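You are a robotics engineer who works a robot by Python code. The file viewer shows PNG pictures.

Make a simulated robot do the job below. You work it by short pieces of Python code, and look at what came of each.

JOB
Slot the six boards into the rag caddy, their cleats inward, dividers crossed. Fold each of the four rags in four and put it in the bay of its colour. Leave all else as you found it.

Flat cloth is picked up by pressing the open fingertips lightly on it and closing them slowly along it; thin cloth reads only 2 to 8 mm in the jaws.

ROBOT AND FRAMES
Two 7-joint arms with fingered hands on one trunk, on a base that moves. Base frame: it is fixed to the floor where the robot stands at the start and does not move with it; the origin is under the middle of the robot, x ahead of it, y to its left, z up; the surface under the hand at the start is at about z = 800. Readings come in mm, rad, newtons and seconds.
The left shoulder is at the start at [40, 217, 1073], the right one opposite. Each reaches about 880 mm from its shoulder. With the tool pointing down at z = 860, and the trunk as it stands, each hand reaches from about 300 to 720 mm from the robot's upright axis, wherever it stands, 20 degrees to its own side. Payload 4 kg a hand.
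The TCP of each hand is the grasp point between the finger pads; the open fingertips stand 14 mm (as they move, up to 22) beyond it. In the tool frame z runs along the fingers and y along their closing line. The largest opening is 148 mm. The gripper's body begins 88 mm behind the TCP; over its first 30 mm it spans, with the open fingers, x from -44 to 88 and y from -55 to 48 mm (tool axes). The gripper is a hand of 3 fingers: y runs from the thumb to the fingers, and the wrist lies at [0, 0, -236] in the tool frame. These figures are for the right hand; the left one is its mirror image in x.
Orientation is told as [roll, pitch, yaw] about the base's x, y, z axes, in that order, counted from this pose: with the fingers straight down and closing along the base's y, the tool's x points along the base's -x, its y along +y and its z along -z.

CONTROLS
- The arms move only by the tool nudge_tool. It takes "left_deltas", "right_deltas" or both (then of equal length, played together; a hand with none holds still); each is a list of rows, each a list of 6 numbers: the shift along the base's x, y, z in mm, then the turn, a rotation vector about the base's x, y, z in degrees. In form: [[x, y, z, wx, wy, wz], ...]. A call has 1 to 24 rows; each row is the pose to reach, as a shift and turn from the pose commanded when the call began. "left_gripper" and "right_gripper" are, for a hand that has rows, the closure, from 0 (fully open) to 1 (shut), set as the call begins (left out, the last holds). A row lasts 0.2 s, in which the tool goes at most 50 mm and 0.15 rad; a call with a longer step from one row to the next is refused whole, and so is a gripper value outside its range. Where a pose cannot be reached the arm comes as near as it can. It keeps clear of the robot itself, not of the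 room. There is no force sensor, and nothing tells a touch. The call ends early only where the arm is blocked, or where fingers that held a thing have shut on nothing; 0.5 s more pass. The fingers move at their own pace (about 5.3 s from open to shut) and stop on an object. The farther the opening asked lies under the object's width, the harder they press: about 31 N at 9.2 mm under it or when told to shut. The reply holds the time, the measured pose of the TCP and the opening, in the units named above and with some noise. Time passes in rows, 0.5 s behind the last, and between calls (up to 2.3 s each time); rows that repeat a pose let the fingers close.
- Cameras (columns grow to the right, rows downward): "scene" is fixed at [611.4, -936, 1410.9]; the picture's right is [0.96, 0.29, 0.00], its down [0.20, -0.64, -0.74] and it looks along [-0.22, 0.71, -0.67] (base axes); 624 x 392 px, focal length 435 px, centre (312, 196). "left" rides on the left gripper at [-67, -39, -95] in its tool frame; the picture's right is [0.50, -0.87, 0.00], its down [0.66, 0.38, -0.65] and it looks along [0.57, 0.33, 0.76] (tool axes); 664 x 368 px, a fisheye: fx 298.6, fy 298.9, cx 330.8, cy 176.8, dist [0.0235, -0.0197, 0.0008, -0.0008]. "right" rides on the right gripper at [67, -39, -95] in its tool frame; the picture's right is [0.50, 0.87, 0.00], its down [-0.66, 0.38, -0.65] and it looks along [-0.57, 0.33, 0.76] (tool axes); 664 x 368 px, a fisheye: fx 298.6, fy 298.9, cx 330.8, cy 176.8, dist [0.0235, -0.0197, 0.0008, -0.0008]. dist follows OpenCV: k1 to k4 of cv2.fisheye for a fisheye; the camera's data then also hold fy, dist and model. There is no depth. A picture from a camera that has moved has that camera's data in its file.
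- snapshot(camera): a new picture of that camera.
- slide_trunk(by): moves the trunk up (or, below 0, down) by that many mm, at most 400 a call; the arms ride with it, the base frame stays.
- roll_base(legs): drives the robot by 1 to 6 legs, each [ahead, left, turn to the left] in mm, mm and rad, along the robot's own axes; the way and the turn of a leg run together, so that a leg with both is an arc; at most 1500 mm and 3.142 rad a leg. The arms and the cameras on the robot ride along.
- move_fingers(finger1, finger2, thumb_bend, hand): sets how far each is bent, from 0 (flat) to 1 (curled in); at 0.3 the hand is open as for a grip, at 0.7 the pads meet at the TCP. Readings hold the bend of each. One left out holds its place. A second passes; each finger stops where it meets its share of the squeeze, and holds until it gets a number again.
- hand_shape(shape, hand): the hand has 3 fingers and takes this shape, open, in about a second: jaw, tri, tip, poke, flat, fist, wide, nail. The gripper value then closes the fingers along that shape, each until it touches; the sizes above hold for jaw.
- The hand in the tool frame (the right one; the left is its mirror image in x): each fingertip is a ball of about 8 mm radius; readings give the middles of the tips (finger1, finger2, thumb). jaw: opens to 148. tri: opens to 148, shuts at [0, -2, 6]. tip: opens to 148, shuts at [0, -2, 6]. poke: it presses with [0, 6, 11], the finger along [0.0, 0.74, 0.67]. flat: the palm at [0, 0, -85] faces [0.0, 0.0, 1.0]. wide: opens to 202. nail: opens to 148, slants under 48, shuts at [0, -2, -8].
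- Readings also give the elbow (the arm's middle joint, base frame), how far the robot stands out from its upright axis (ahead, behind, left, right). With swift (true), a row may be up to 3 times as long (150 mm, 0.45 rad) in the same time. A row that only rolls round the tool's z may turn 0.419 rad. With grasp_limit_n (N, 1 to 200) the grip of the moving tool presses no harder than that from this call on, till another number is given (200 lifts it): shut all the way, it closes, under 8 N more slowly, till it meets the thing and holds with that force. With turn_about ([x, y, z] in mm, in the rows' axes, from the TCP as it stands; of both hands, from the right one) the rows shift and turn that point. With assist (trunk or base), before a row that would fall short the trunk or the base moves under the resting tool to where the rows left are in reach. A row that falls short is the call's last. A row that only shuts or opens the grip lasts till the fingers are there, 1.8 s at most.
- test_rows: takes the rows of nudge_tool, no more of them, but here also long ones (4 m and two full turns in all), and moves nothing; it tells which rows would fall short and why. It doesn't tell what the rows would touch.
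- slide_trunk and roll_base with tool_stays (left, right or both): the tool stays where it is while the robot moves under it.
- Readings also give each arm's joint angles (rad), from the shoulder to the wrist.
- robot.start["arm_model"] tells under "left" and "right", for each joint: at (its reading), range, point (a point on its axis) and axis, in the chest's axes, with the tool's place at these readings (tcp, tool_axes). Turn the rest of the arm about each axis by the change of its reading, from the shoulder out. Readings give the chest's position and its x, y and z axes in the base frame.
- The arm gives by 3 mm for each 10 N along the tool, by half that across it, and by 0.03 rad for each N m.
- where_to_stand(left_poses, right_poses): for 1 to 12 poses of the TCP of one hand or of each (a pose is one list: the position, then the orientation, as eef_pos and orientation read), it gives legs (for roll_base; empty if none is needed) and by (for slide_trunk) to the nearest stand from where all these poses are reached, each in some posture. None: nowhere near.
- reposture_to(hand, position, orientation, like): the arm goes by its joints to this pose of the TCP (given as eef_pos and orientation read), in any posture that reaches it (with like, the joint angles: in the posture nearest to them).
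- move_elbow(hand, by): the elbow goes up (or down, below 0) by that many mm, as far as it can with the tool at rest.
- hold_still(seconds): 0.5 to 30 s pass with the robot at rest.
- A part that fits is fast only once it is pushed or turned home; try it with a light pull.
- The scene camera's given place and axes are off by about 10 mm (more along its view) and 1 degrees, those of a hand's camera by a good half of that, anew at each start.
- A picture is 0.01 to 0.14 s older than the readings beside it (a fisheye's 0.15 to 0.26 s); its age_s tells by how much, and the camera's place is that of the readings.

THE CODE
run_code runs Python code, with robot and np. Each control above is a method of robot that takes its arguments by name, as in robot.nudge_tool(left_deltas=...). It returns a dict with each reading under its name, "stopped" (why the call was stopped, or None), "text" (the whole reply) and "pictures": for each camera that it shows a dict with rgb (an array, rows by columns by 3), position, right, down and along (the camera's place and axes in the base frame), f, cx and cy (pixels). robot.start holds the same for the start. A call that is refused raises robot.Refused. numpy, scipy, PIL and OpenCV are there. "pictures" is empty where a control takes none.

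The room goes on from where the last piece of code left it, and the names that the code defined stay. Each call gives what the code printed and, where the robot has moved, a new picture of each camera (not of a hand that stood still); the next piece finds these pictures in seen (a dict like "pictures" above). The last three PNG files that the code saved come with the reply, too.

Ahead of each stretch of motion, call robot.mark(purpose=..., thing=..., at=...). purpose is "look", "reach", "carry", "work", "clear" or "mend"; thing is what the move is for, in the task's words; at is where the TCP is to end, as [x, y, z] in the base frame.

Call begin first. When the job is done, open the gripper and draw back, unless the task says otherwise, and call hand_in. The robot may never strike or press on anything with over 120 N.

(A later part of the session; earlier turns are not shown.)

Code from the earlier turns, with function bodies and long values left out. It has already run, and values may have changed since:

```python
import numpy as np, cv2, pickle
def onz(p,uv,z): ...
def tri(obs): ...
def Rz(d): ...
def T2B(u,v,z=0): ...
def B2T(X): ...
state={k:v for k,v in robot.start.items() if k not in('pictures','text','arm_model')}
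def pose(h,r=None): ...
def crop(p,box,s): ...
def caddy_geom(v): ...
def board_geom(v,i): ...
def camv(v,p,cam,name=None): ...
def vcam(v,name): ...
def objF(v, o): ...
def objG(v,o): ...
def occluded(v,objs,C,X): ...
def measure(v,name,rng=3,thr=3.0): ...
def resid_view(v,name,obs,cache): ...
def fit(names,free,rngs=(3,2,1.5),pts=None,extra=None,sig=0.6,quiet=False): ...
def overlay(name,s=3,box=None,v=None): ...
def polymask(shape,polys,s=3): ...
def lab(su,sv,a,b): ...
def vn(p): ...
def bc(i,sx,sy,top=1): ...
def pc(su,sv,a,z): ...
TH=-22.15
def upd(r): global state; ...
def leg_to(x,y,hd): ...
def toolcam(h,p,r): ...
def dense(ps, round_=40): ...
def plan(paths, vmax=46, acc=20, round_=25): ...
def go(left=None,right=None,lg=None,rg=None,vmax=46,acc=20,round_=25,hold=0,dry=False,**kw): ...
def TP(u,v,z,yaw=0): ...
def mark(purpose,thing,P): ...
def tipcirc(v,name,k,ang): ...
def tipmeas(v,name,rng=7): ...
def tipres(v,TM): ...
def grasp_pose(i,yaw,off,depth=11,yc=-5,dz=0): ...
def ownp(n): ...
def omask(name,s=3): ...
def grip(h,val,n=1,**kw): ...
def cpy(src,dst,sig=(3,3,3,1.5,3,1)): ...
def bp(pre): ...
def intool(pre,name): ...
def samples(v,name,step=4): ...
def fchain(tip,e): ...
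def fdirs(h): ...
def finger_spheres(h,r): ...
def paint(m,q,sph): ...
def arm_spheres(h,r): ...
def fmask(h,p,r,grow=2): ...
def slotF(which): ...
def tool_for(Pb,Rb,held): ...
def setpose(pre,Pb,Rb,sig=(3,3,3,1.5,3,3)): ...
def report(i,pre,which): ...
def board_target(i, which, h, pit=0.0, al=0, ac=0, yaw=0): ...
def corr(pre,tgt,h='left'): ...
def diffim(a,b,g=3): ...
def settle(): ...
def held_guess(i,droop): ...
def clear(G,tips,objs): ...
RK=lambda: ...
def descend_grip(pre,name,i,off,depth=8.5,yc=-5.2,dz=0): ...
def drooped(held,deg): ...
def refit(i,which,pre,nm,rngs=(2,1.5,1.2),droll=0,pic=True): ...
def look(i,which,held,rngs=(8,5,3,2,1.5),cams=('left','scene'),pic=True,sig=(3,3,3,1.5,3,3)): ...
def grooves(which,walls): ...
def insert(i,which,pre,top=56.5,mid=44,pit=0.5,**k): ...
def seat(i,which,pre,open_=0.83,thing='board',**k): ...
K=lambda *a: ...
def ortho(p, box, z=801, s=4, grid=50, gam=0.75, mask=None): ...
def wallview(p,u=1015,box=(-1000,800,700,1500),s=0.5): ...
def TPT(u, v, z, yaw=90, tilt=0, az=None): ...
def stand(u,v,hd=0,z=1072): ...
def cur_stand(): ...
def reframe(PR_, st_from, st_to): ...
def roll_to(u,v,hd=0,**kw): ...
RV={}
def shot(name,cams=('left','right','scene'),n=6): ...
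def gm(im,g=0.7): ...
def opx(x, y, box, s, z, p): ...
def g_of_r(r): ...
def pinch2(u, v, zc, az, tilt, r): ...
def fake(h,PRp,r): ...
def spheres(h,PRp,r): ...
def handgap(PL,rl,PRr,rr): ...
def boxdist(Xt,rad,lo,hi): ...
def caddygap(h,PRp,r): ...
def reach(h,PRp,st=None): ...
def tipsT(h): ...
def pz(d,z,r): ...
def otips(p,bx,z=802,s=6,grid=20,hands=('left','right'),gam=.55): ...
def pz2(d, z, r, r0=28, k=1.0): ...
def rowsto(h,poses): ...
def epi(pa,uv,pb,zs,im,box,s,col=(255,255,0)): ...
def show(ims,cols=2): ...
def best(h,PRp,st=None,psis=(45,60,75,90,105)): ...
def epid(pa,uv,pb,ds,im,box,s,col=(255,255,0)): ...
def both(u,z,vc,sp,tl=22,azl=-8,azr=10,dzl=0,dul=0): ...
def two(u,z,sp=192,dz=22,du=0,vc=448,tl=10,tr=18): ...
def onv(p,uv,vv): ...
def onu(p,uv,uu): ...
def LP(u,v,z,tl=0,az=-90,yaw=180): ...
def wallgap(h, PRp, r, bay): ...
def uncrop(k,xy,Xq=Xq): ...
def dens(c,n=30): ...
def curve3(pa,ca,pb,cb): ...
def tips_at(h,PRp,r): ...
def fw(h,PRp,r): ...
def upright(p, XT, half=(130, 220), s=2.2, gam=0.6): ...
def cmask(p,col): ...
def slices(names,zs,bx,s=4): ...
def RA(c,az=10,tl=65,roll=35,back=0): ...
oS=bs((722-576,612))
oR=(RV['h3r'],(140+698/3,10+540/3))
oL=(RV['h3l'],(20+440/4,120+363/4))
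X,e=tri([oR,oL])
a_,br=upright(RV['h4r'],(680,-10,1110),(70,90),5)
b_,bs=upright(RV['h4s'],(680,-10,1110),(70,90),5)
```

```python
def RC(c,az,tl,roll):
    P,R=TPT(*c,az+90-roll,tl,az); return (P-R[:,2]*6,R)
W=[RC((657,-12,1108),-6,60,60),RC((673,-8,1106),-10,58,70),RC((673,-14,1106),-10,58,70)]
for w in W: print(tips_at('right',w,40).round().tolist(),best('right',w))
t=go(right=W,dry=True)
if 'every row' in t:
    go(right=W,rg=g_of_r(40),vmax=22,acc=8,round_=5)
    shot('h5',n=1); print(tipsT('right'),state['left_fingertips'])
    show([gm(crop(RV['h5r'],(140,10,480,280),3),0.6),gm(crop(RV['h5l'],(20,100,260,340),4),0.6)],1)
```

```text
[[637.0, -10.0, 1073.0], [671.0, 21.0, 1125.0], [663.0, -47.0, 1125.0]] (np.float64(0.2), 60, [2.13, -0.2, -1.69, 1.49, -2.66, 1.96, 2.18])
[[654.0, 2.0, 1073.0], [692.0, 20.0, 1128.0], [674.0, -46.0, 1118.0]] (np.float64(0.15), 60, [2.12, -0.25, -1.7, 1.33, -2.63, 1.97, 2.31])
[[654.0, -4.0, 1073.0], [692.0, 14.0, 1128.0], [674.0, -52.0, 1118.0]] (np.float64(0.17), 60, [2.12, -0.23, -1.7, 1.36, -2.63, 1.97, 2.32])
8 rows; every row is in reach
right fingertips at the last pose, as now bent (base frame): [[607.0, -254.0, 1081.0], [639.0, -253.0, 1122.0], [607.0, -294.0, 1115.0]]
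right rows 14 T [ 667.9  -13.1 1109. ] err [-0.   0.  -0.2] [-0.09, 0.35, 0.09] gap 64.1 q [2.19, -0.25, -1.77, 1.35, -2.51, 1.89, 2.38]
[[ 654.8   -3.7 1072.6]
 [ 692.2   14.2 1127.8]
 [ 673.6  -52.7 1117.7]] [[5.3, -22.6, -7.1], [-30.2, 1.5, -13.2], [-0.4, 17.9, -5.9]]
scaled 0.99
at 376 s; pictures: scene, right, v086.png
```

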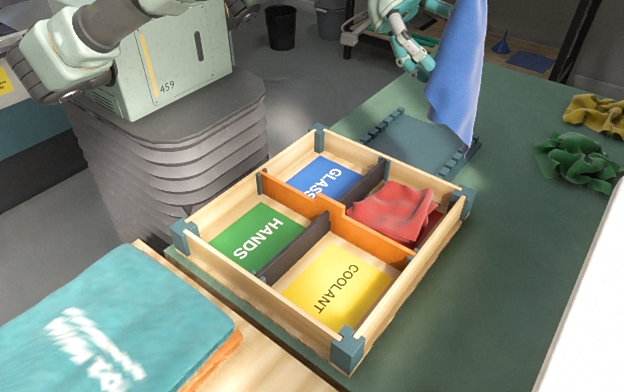

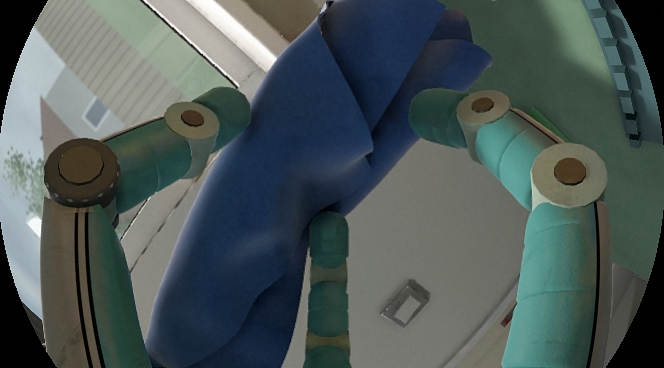

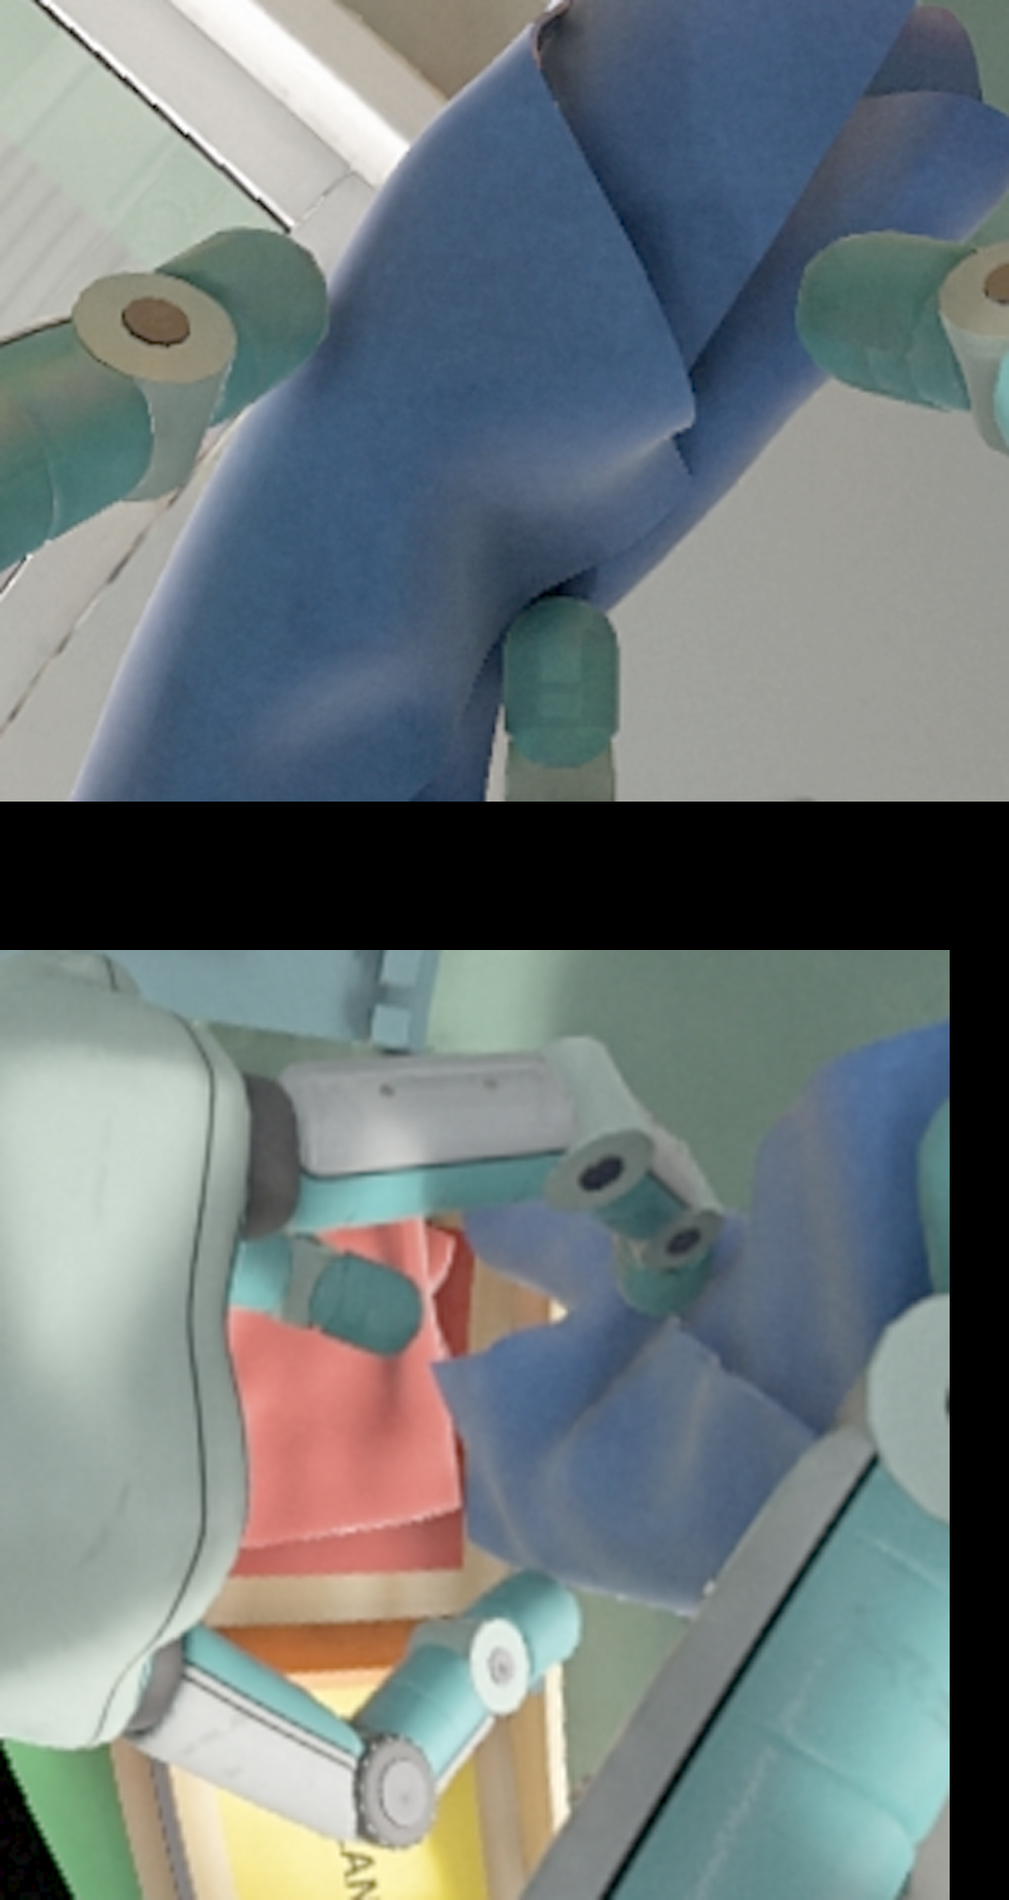

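```python
k=0.99
fr=lambda x,y:(140+x/k/3,10+y/k/3); fl=lambda x,y:(20+x/k/4,100+(y/k-960)/4)
X,e=tri([(RV['h5r'],fr(692,473)),(RV['h5l'],fl(433,1362))]); print('corner',B2T(X),e)
X,e=tri([(RV['h5r'],fr(693,423)),(RV['h5l'],fl(433,1362))]); print('corner?',B2T(X),e)
def curve3(pa,ca,pb,cb):
    cb=dens(np.array(cb,float))
    for a in ca:
        e,X=min([(sum(e),X) for X,e in (tri([(pa,a),(pb,b)]) for b in cb)],key=lambda x:x[0]); print(np.round(a),B2T(X),round(e,1))
print('hem'); curve3(RV['h5r'],[fr(*x) for x in [(660,515),(620,552),(570,578),(520,605),(480,665)]],RV['h5l'],[fl(*x) for x in [(433,1362),(470,1358),(510,1335),(570,1318),(665,1320),(720,1365),(810,1430)]])
print('edge'); curve3(RV['h5r'],[fr(*x) for x in [(675,437),(693,423),(685,370),(640,270),(590,165),(545,75)]],RV['h5l'],[fl(*x) for x in [(433,1362),(445,1410),(468,1450),(467,1545),(560,1585),(690,1612)]])
show([gm(crop(RV['h5r'],(290,100,410,240),8),0.5),gm(crop(RV['h5l'],(100,160,230,290),8),0.6)],2)
```

```text
corner [ 657.3   -7.4 1100.7] [5.8, 2.6]
corner? [ 659.1   -9.2 1095.9] [2.2, 1.0]
hem
[362. 183.] [ 656.2   -6.9 1106.5] 6.1
[349. 196.] [ 655.4   -6.8 1112.1] 1.5
[332. 205.] [ 681.2    2.6 1118.4] 0.1
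[315. 214.] [ 691.7    4.  1126.6] 0.1
[302. 234.] [ 690.7    5.4 1137.4] 0.3
edge
[367. 157.] [ 658.8   -9.3 1098.4] 0.9
[373. 152.] [ 659.1   -9.2 1095.9] 3.2
[371. 135.] [ 661.1  -12.6 1091.5] 0.1
[355. 101.] [ 666.2  -23.1 1085.8] 0.1
[339.  66.] [ 672.1  -35.2 1079.2] 0.0
[324.  35.] [ 673.4  -46.7 1074.6] 0.7
scaled 0.913
at 376 s; pictures: v087.png
```

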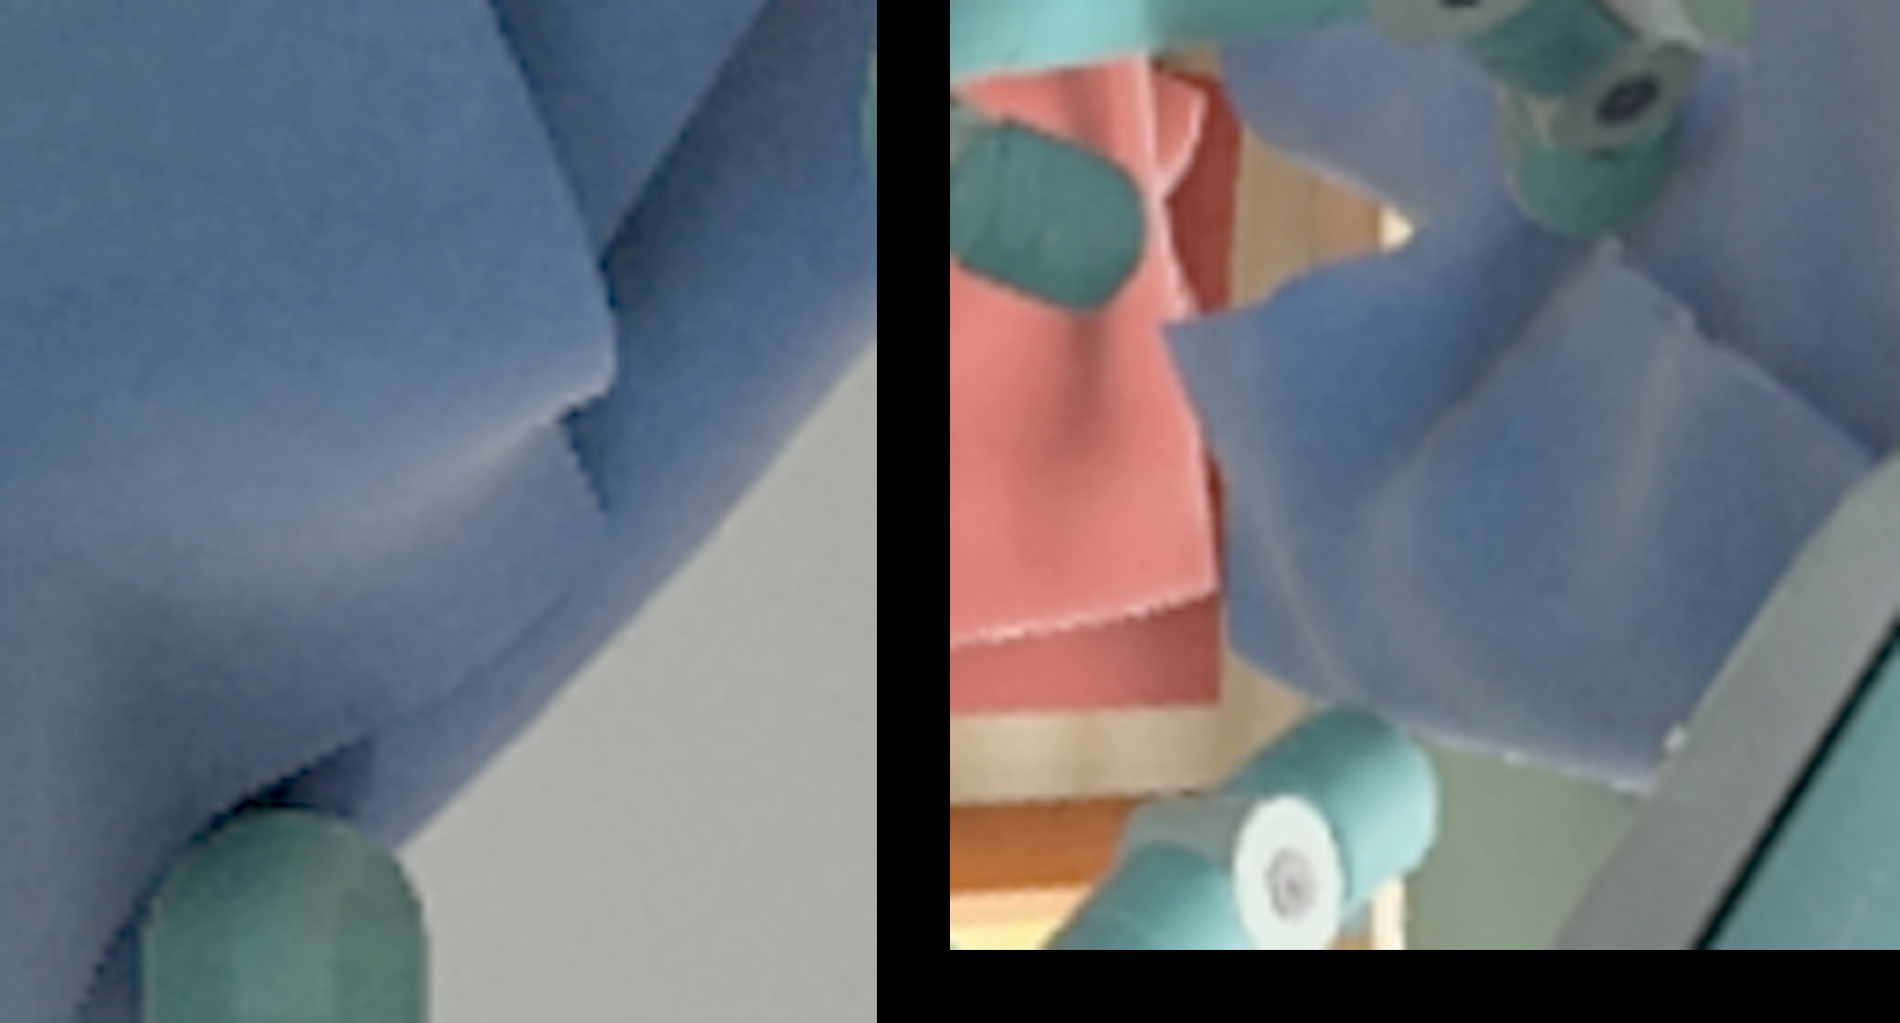

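```python
d=Rz(TH)@np.array([5.,1,-8])
rows=[(d*f).tolist()+[0,0,0] for f in (0.5,1,1,1,1,1,1,1,1,1,1,1,1,1)]
r=upd(robot.nudge_tool(right_deltas=rows,right_gripper=1.0)); print(r['stopped'])
shot('h6',n=1); print(state['right_fingertips'],state['right_finger_gap'],state['left_fingertips'])
show([gm(crop(RV['h6r'],(140,10,480,280),3),0.6),gm(crop(RV['h6l'],(20,100,260,340),3),0.6)],1)
show([upright(RV['h6s'],(680,-10,1090),(90,130),4)[0]],1)
```

```text
None
[[5.7, 4.0, 5.9], [-2.6, 5.1, 6.0], [-0.5, -11.2, 6.3]] 0.0 [[5.3, -22.6, -7.1], [-29.6, 1.4, -13.8], [0.2, 18.8, -6.9]]
at 380 s; pictures: scene, right, v088.png, v089.png
```

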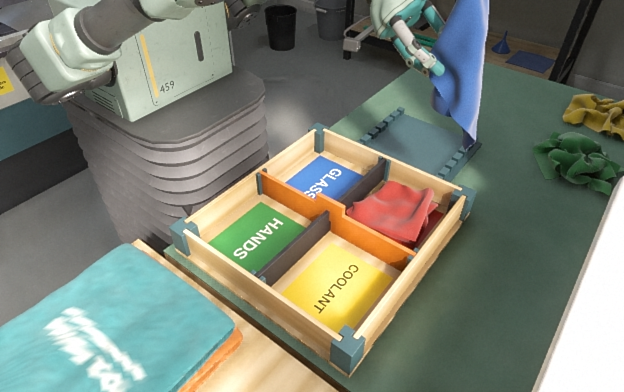

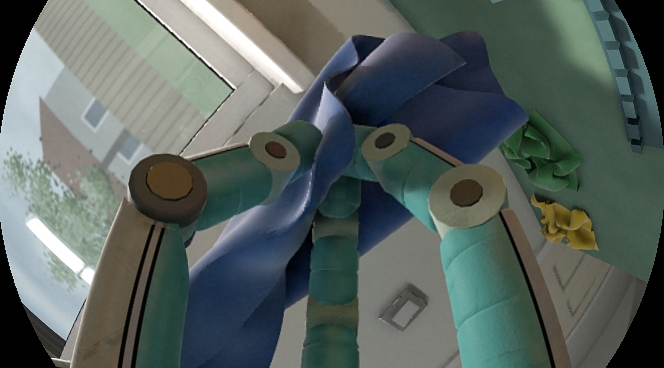

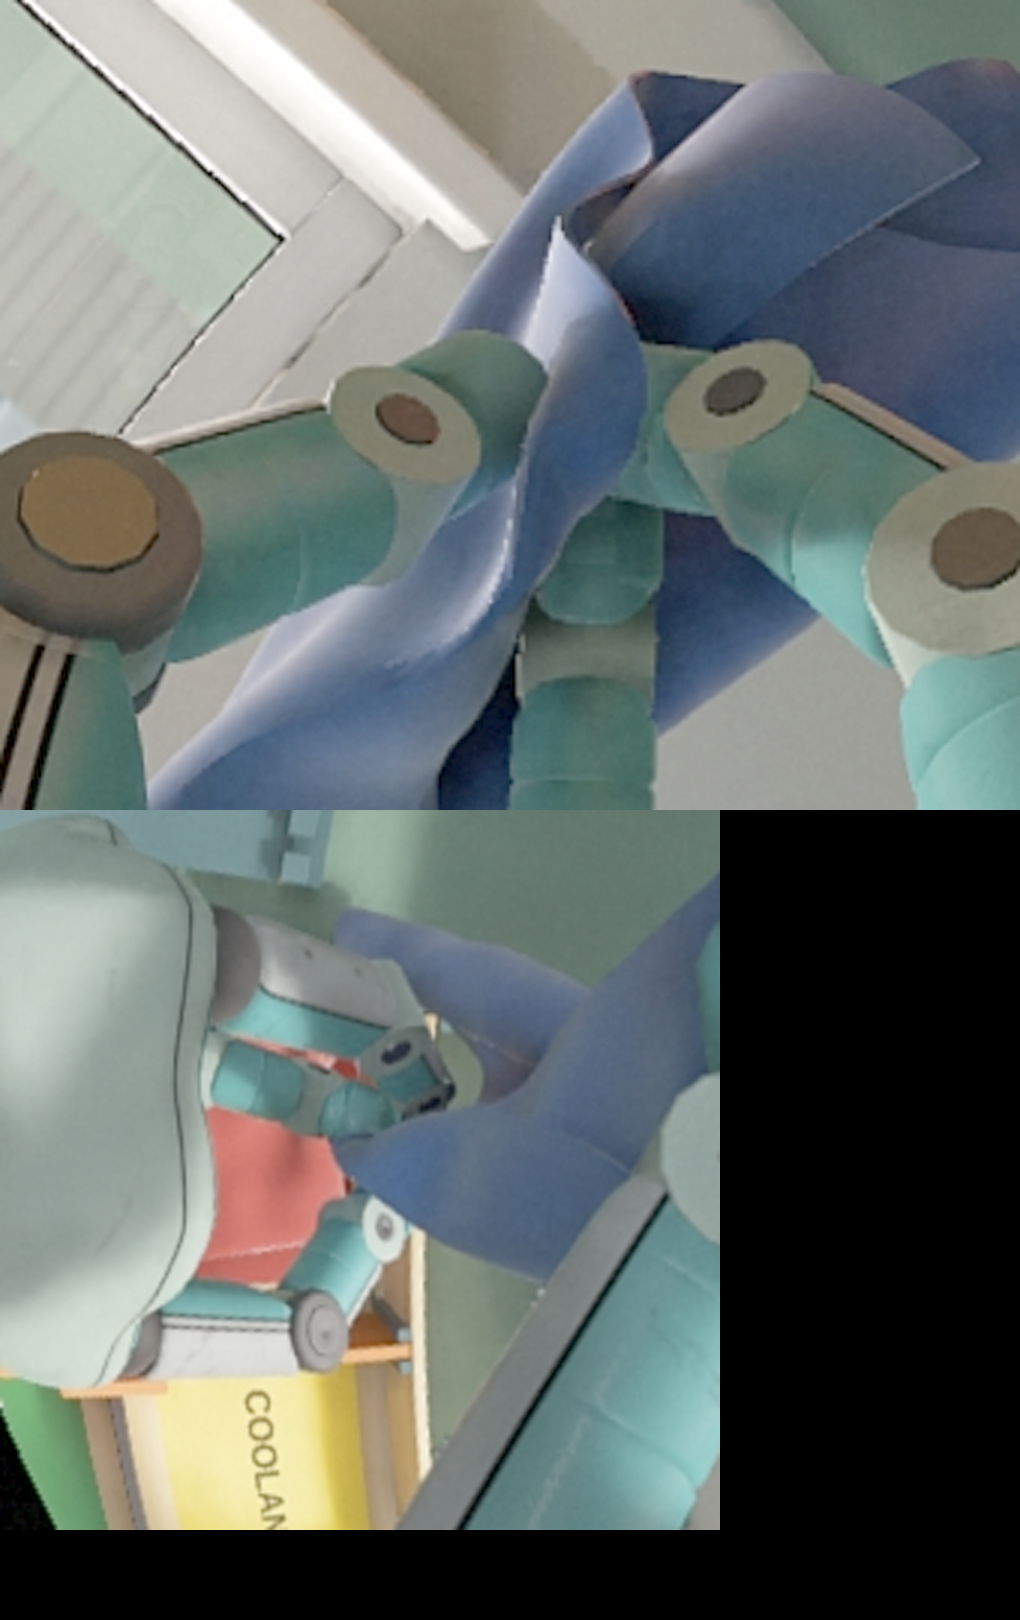

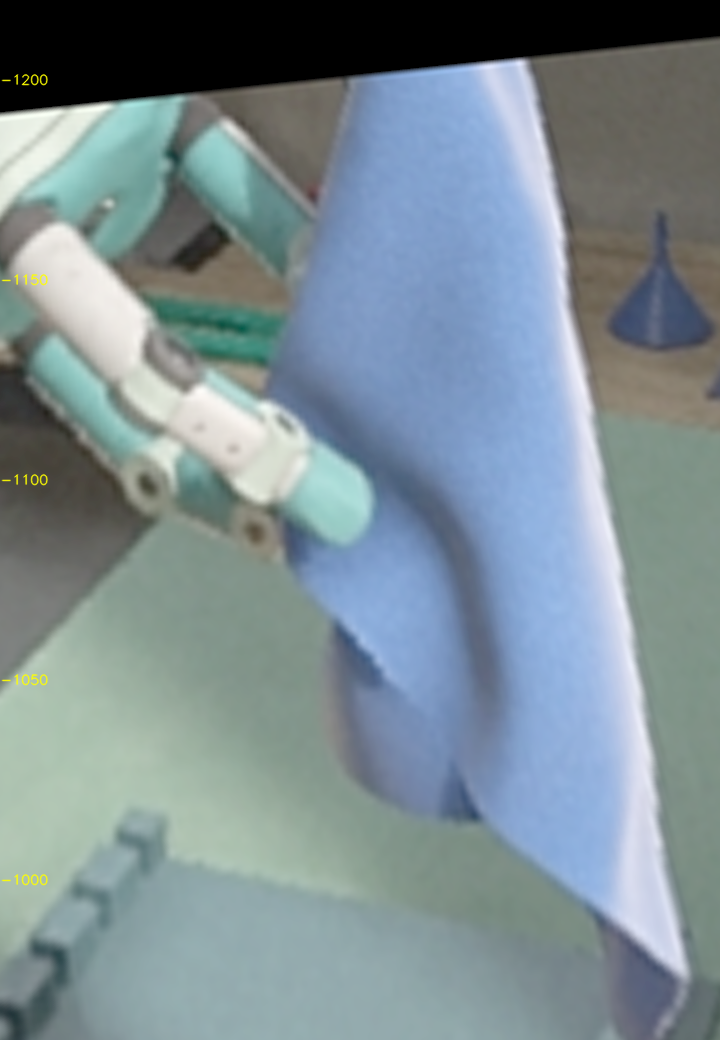

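```python
Lw=[TPT(682,-5,1208,116,42,20),TPT(640,-70,1145,86,24,-4)]; Rw=[TPT(660,-132,1105,55,42,0),TPT(640,-238,1130,98,26,8)]
pl=plan({'left':[pose('left')]+Lw,'right':[pose('right')]+Rw},30,8,50)
print([(round(np.linalg.norm(a[0]-b[0])),round(handgap(a,8,b,8))) for a,b in zip(pl['left'],pl['right'])])
t=go(left=Lw,right=Rw,dry=True)
if 'every row' in t:
    mark('carry','blue rag',Rw[-1][0])
    go(left=Lw,right=Rw,vmax=30,acc=8,round_=50)
    settle(); shot('h7',n=1); print(state['right_fingertips'],state['left_fingertips'])
    show([gm(crop(RV['h7l'],(0,0,664,368),2),0.6),gm(crop(RV['h7r'],(0,0,664,368),2),0.6)],1)
    show([gm(crop(RV['h7s'],(200,0,560,300),3),0.6)],1)
```

```text
[(155, 47), (154, 45), (153, 43), (152, 44), (152, 41), (153, 30), (155, 20), (157, 15), (160, 14), (161, 17), (162, 22), (160, 28), (159, 34), (159, 42), (160, 50), (161, 59), (163, 67), (166, 72), (168, 76), (169, 78)]
13 rows; every row is in reach
left fingertips at the last pose, as now bent (base frame): [[580.0, -320.0, 1161.0], [574.0, -277.0, 1158.0], [550.0, -299.0, 1143.0]]
right fingertips at the last pose, as now bent (base frame): [[500.0, -468.0, 1123.0], [502.0, -459.0, 1122.0], [515.0, -465.0, 1129.0]]
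left rows 20 T [ 641.   -70.4 1145. ] err [ 0.7 -0.8  0. ] [0.05, -0.16, -0.14] gap 0.0 q [2.22, 0.39, -1.61, 1.49, -2.0, 1.96, 0.4]
right rows 20 T [ 640.2 -238.5 1130.1] err [-0.  -0.6  0.1] [0.3, 0.03, -0.16] gap 0.0 q [2.3, 0.42, -1.77, 1.58, -1.82, 1.72, 0.48]
[[6.7, 2.8, 6.7], [-3.5, 4.9, 7.1], [0.0, -10.0, 6.4]] [[7.0, -24.5, -8.2], [-30.6, -0.2, -15.1], [-0.3, 19.5, -7.9]]
at 387 s; pictures: scene, right, left, v090.png, v091.png
```

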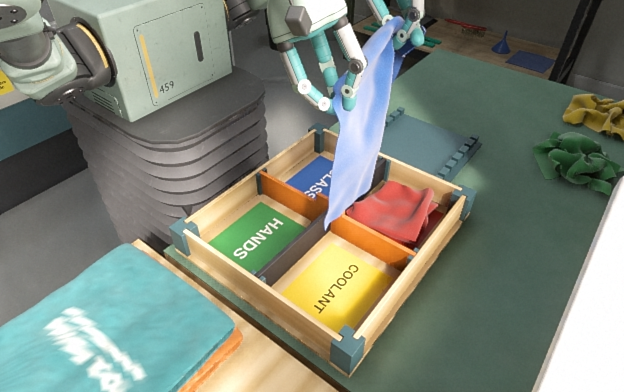

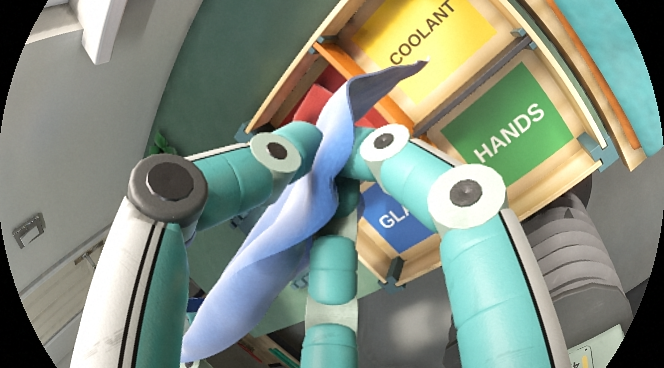

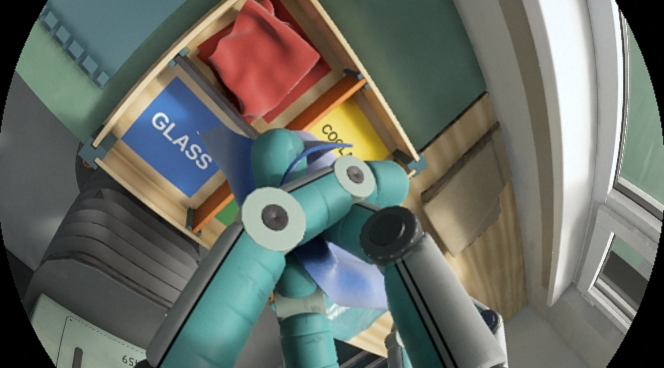

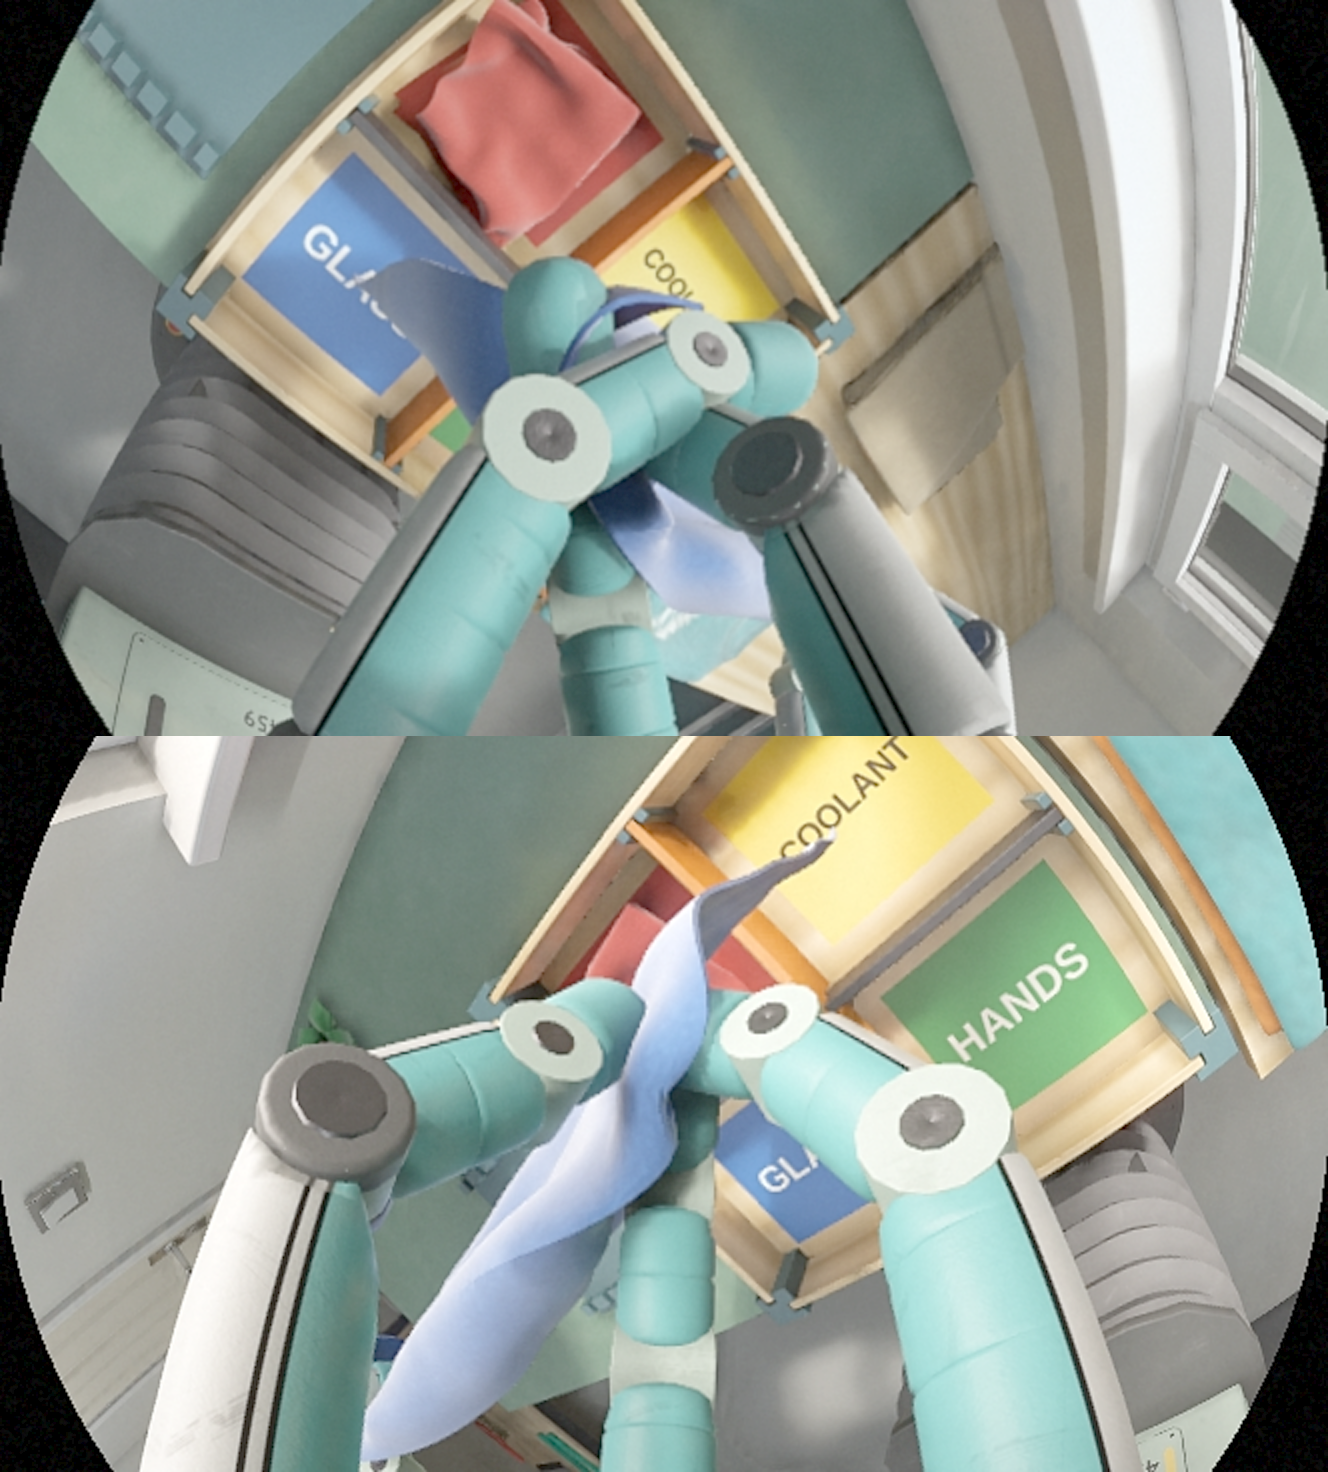

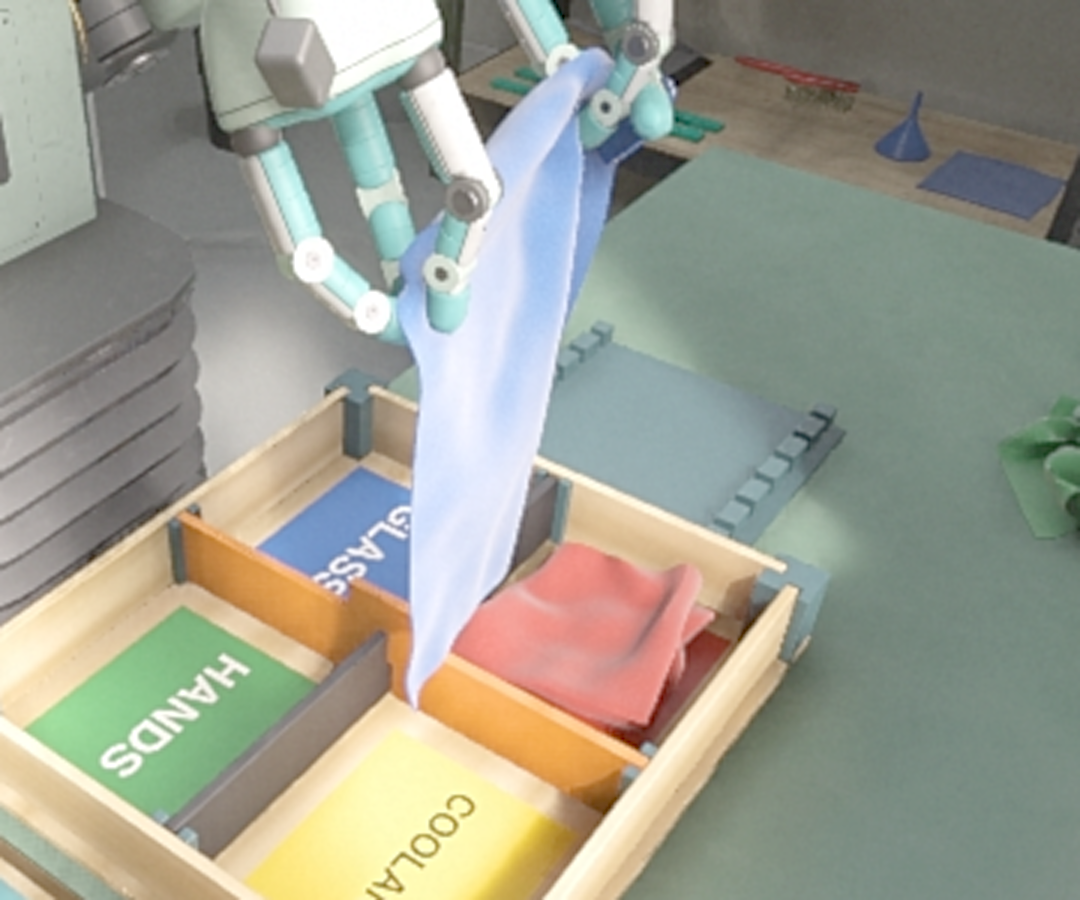

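```python
X,e=tri([(RV['h7s'],(200+415/3,708/3)),(RV['h7r'],(835/2,104/2))]); print('bottom R',B2T(X),e)
for z in (880,900,920,940): print(z,B2T(onz(RV['h7l'],np.array([(365/2,275/2)]),z)))
X,e=tri([(RV['h7s'],(200+600/3,52/3)),(RV['h7r'],(365/2,(1455-736)/2))]); print('hem top',B2T(X),e)
X,e=tri([(RV['h7s'],(200+675/3,85/3)),(RV['h7l'],(702/2,307/2))]); print('left corner',B2T(X),e)
show([gm(crop(RV['h7s'],(320,0,450,130),8),0.7),gm(crop(RV['h7l'],(160,100,420,330),4),0.6)],2)
show([gm(crop(RV['h7r'],(160,30,440,368),4),0.7)],1)
print(tipsT('left'))
```

```text
bottom R [ 663.  -260.6  909.6] [2.6, 4.1]
880 [[529.7 -60.7 880. ]]
900 [[536.2 -57.3 900. ]]
920 [[542.7 -54.  920. ]]
940 [[549.2 -50.6 940. ]]
hem top [ 613.   -48.1 1171.7] [0.1, 0.1]
left corner [ 656.   -51.6 1167.1] [0.5, 2.1]
scaled 0.913
[[ 659.5  -78.7 1162.5]
 [ 637.2  -39.4 1158.9]
 [ 620.1  -68.5 1144.2]]
at 387 s; pictures: v092.png, v093.png
```

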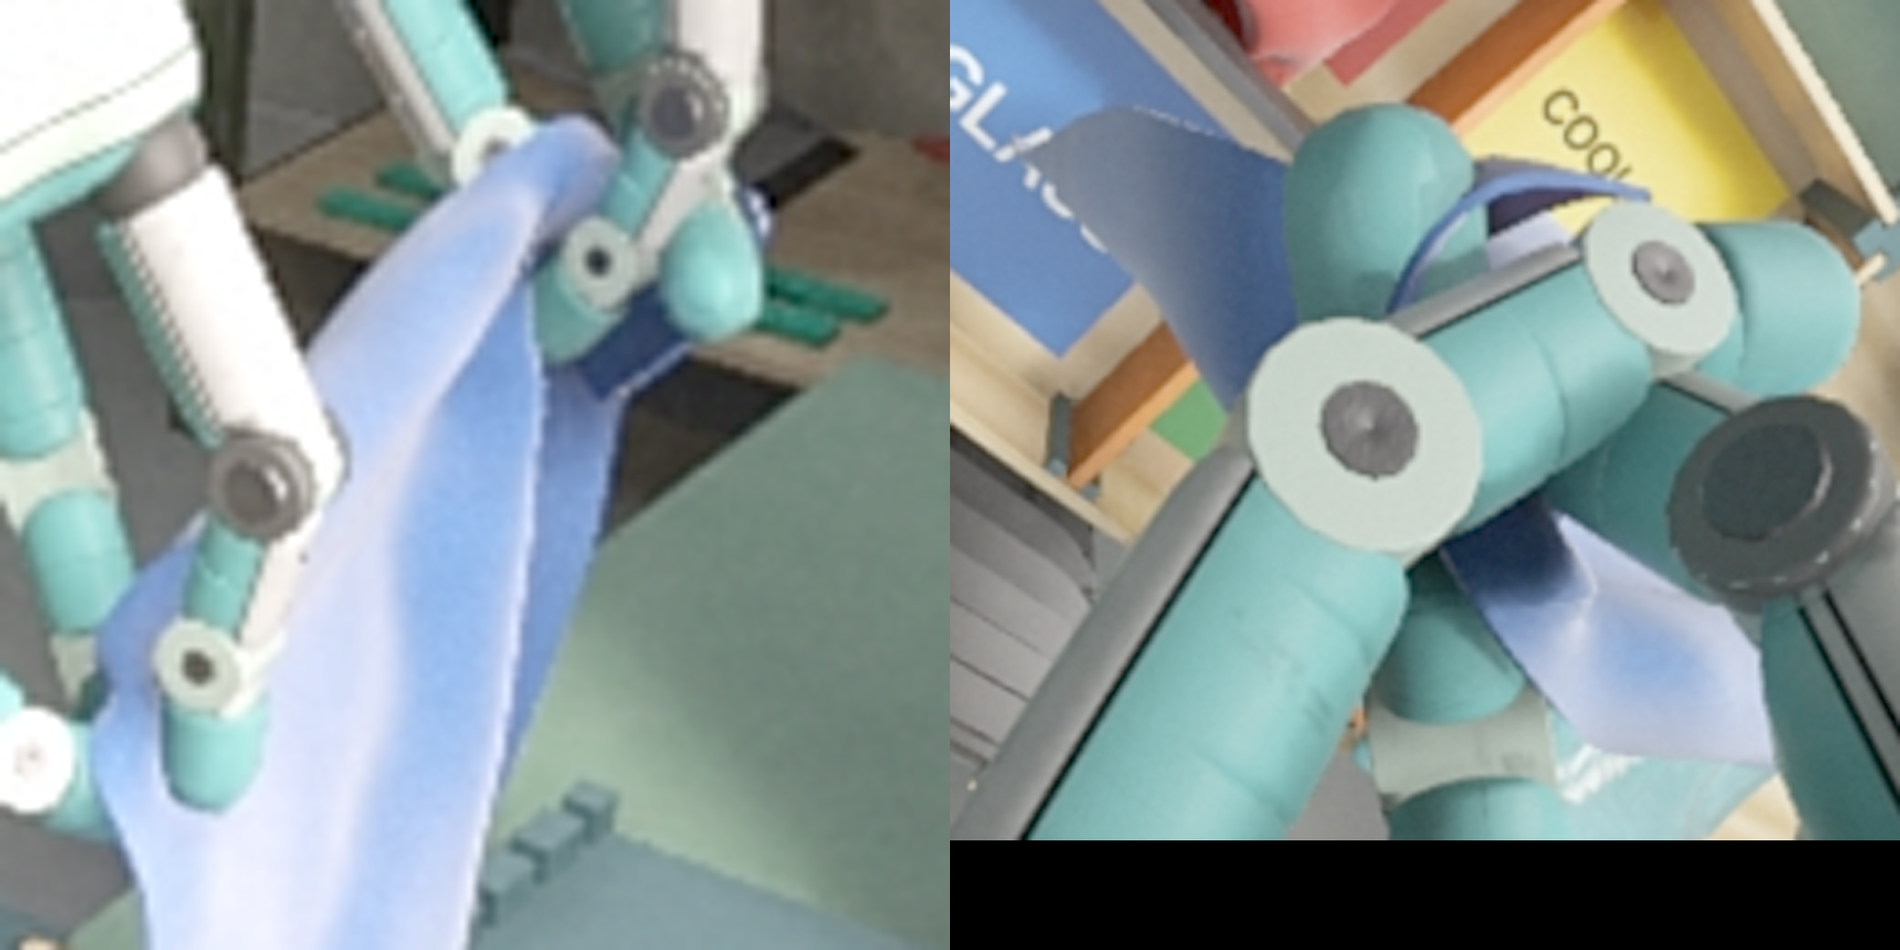

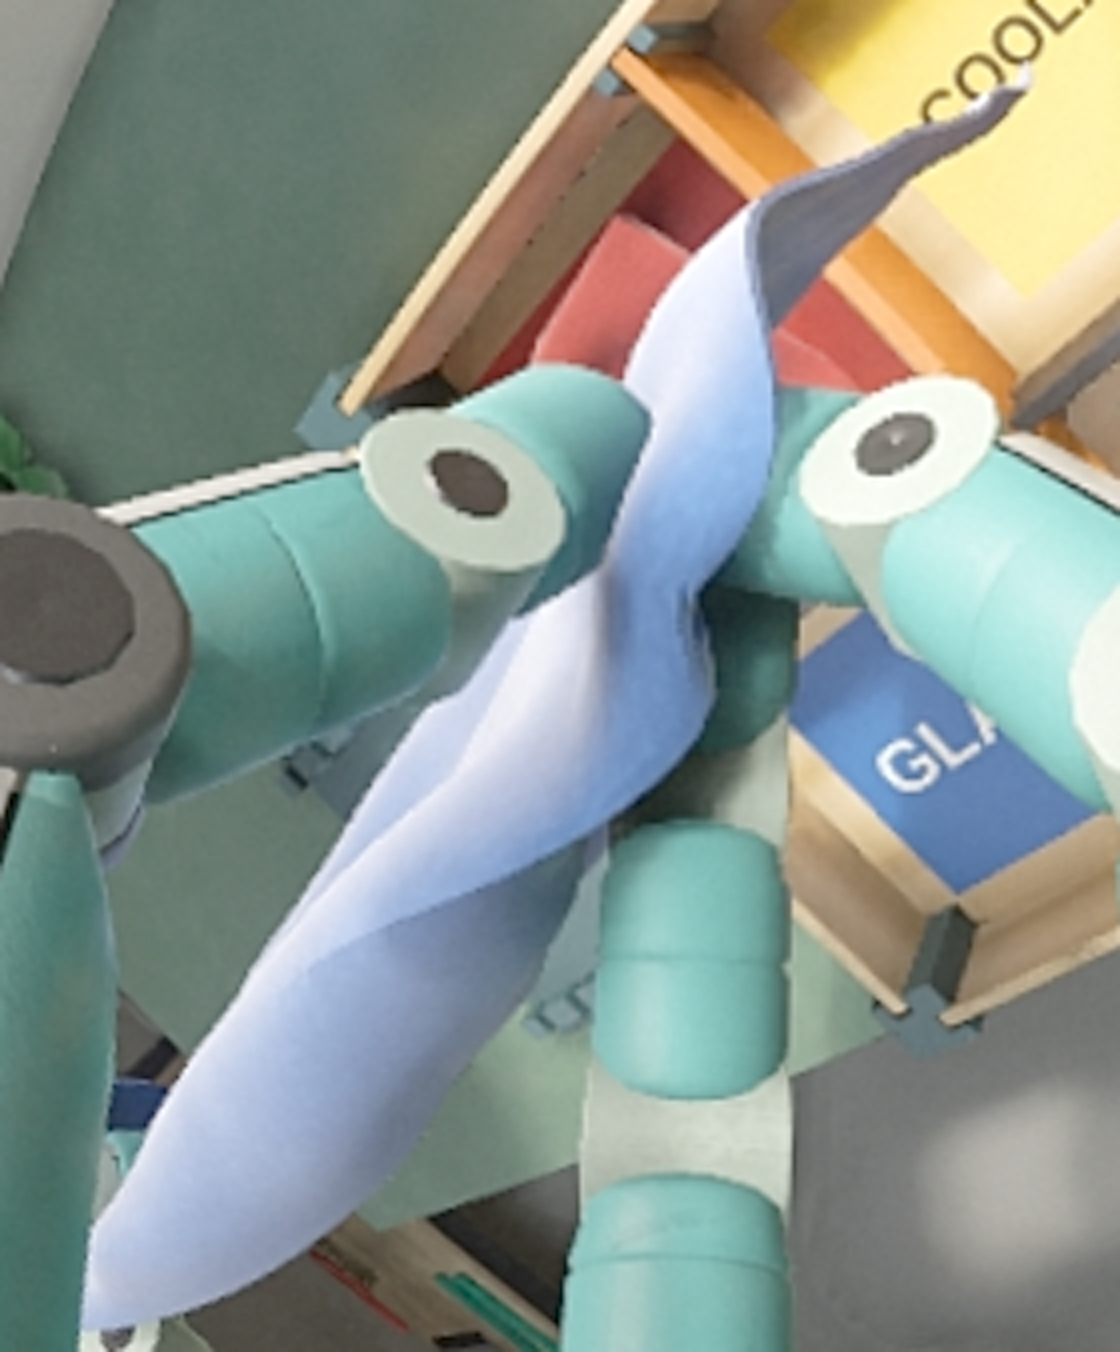

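```python
mark('carry','blue rag',T2B(520,345,1060))
roll_to(92,430)
s=B2T([cur_stand()[0],cur_stand()[1],0]); print(s)
Lw=[TPT(575,522,1125,62,16,-4),TPT(505,524,1078,45,8,0)]; Rw=[TPT(572,346,1108,98,22,8),TPT(495,346,1062,98,16,8)]
print(handgap(Lw[-1],8,Rw[-1],8))
t=go(left=Lw,right=Rw,dry=True)
if 'every row' in t:
    go(left=Lw,right=Rw,vmax=28,acc=7,round_=50)
    settle(); shot('h8',n=1); print(state['right_fingertips'],state['left_fingertips'])
    show([gm(crop(RV['h8l'],(0,0,664,368),2),0.6),gm(crop(RV['h8r'],(0,0,664,368),2),0.6)],1)
    show([gm(crop(RV['h8s'],(340,0,560,180),5),0.6)],1)
```

```text
base T [ 88.7 438.5] hd 0.6 chest z 1069.5
[ 88.7 438.5   0. ]
82.97438884504882
7 rows; every row is in reach
left fingertips at the last pose, as now bent (base frame): [[667.0, 272.0, 1088.0], [692.0, 310.0, 1096.0], [657.0, 314.0, 1083.0]]
right fingertips at the last pose, as now bent (base frame): [[587.0, 130.0, 1055.0], [587.0, 139.0, 1054.0], [600.0, 132.0, 1059.0]]
left rows 13 T [ 505.2  525.3 1077.8] err [ 0.7  1.1 -0.2] [-0.07, 0.32, 0.08] gap 0.0 q [2.2, 0.46, -1.58, 1.85, -1.76, 2.01, -0.05]
right rows 13 T [ 494.9  347.9 1062.6] err [0.6 1.8 0.6] [-0.09, 0.1, -0.05] gap 0.0 q [2.29, 0.54, -1.68, 2.07, -1.72, 1.77, 0.83]
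[[6.7, 2.8, 6.7], [-3.5, 4.9, 7.1], [0.0, -10.0, 6.4]] [[7.0, -24.5, -8.2], [-31.9, -0.3, -15.5], [0.0, 20.1, -8.4]]
at 396 s; pictures: scene, right, left, v094.png, v095.png
```

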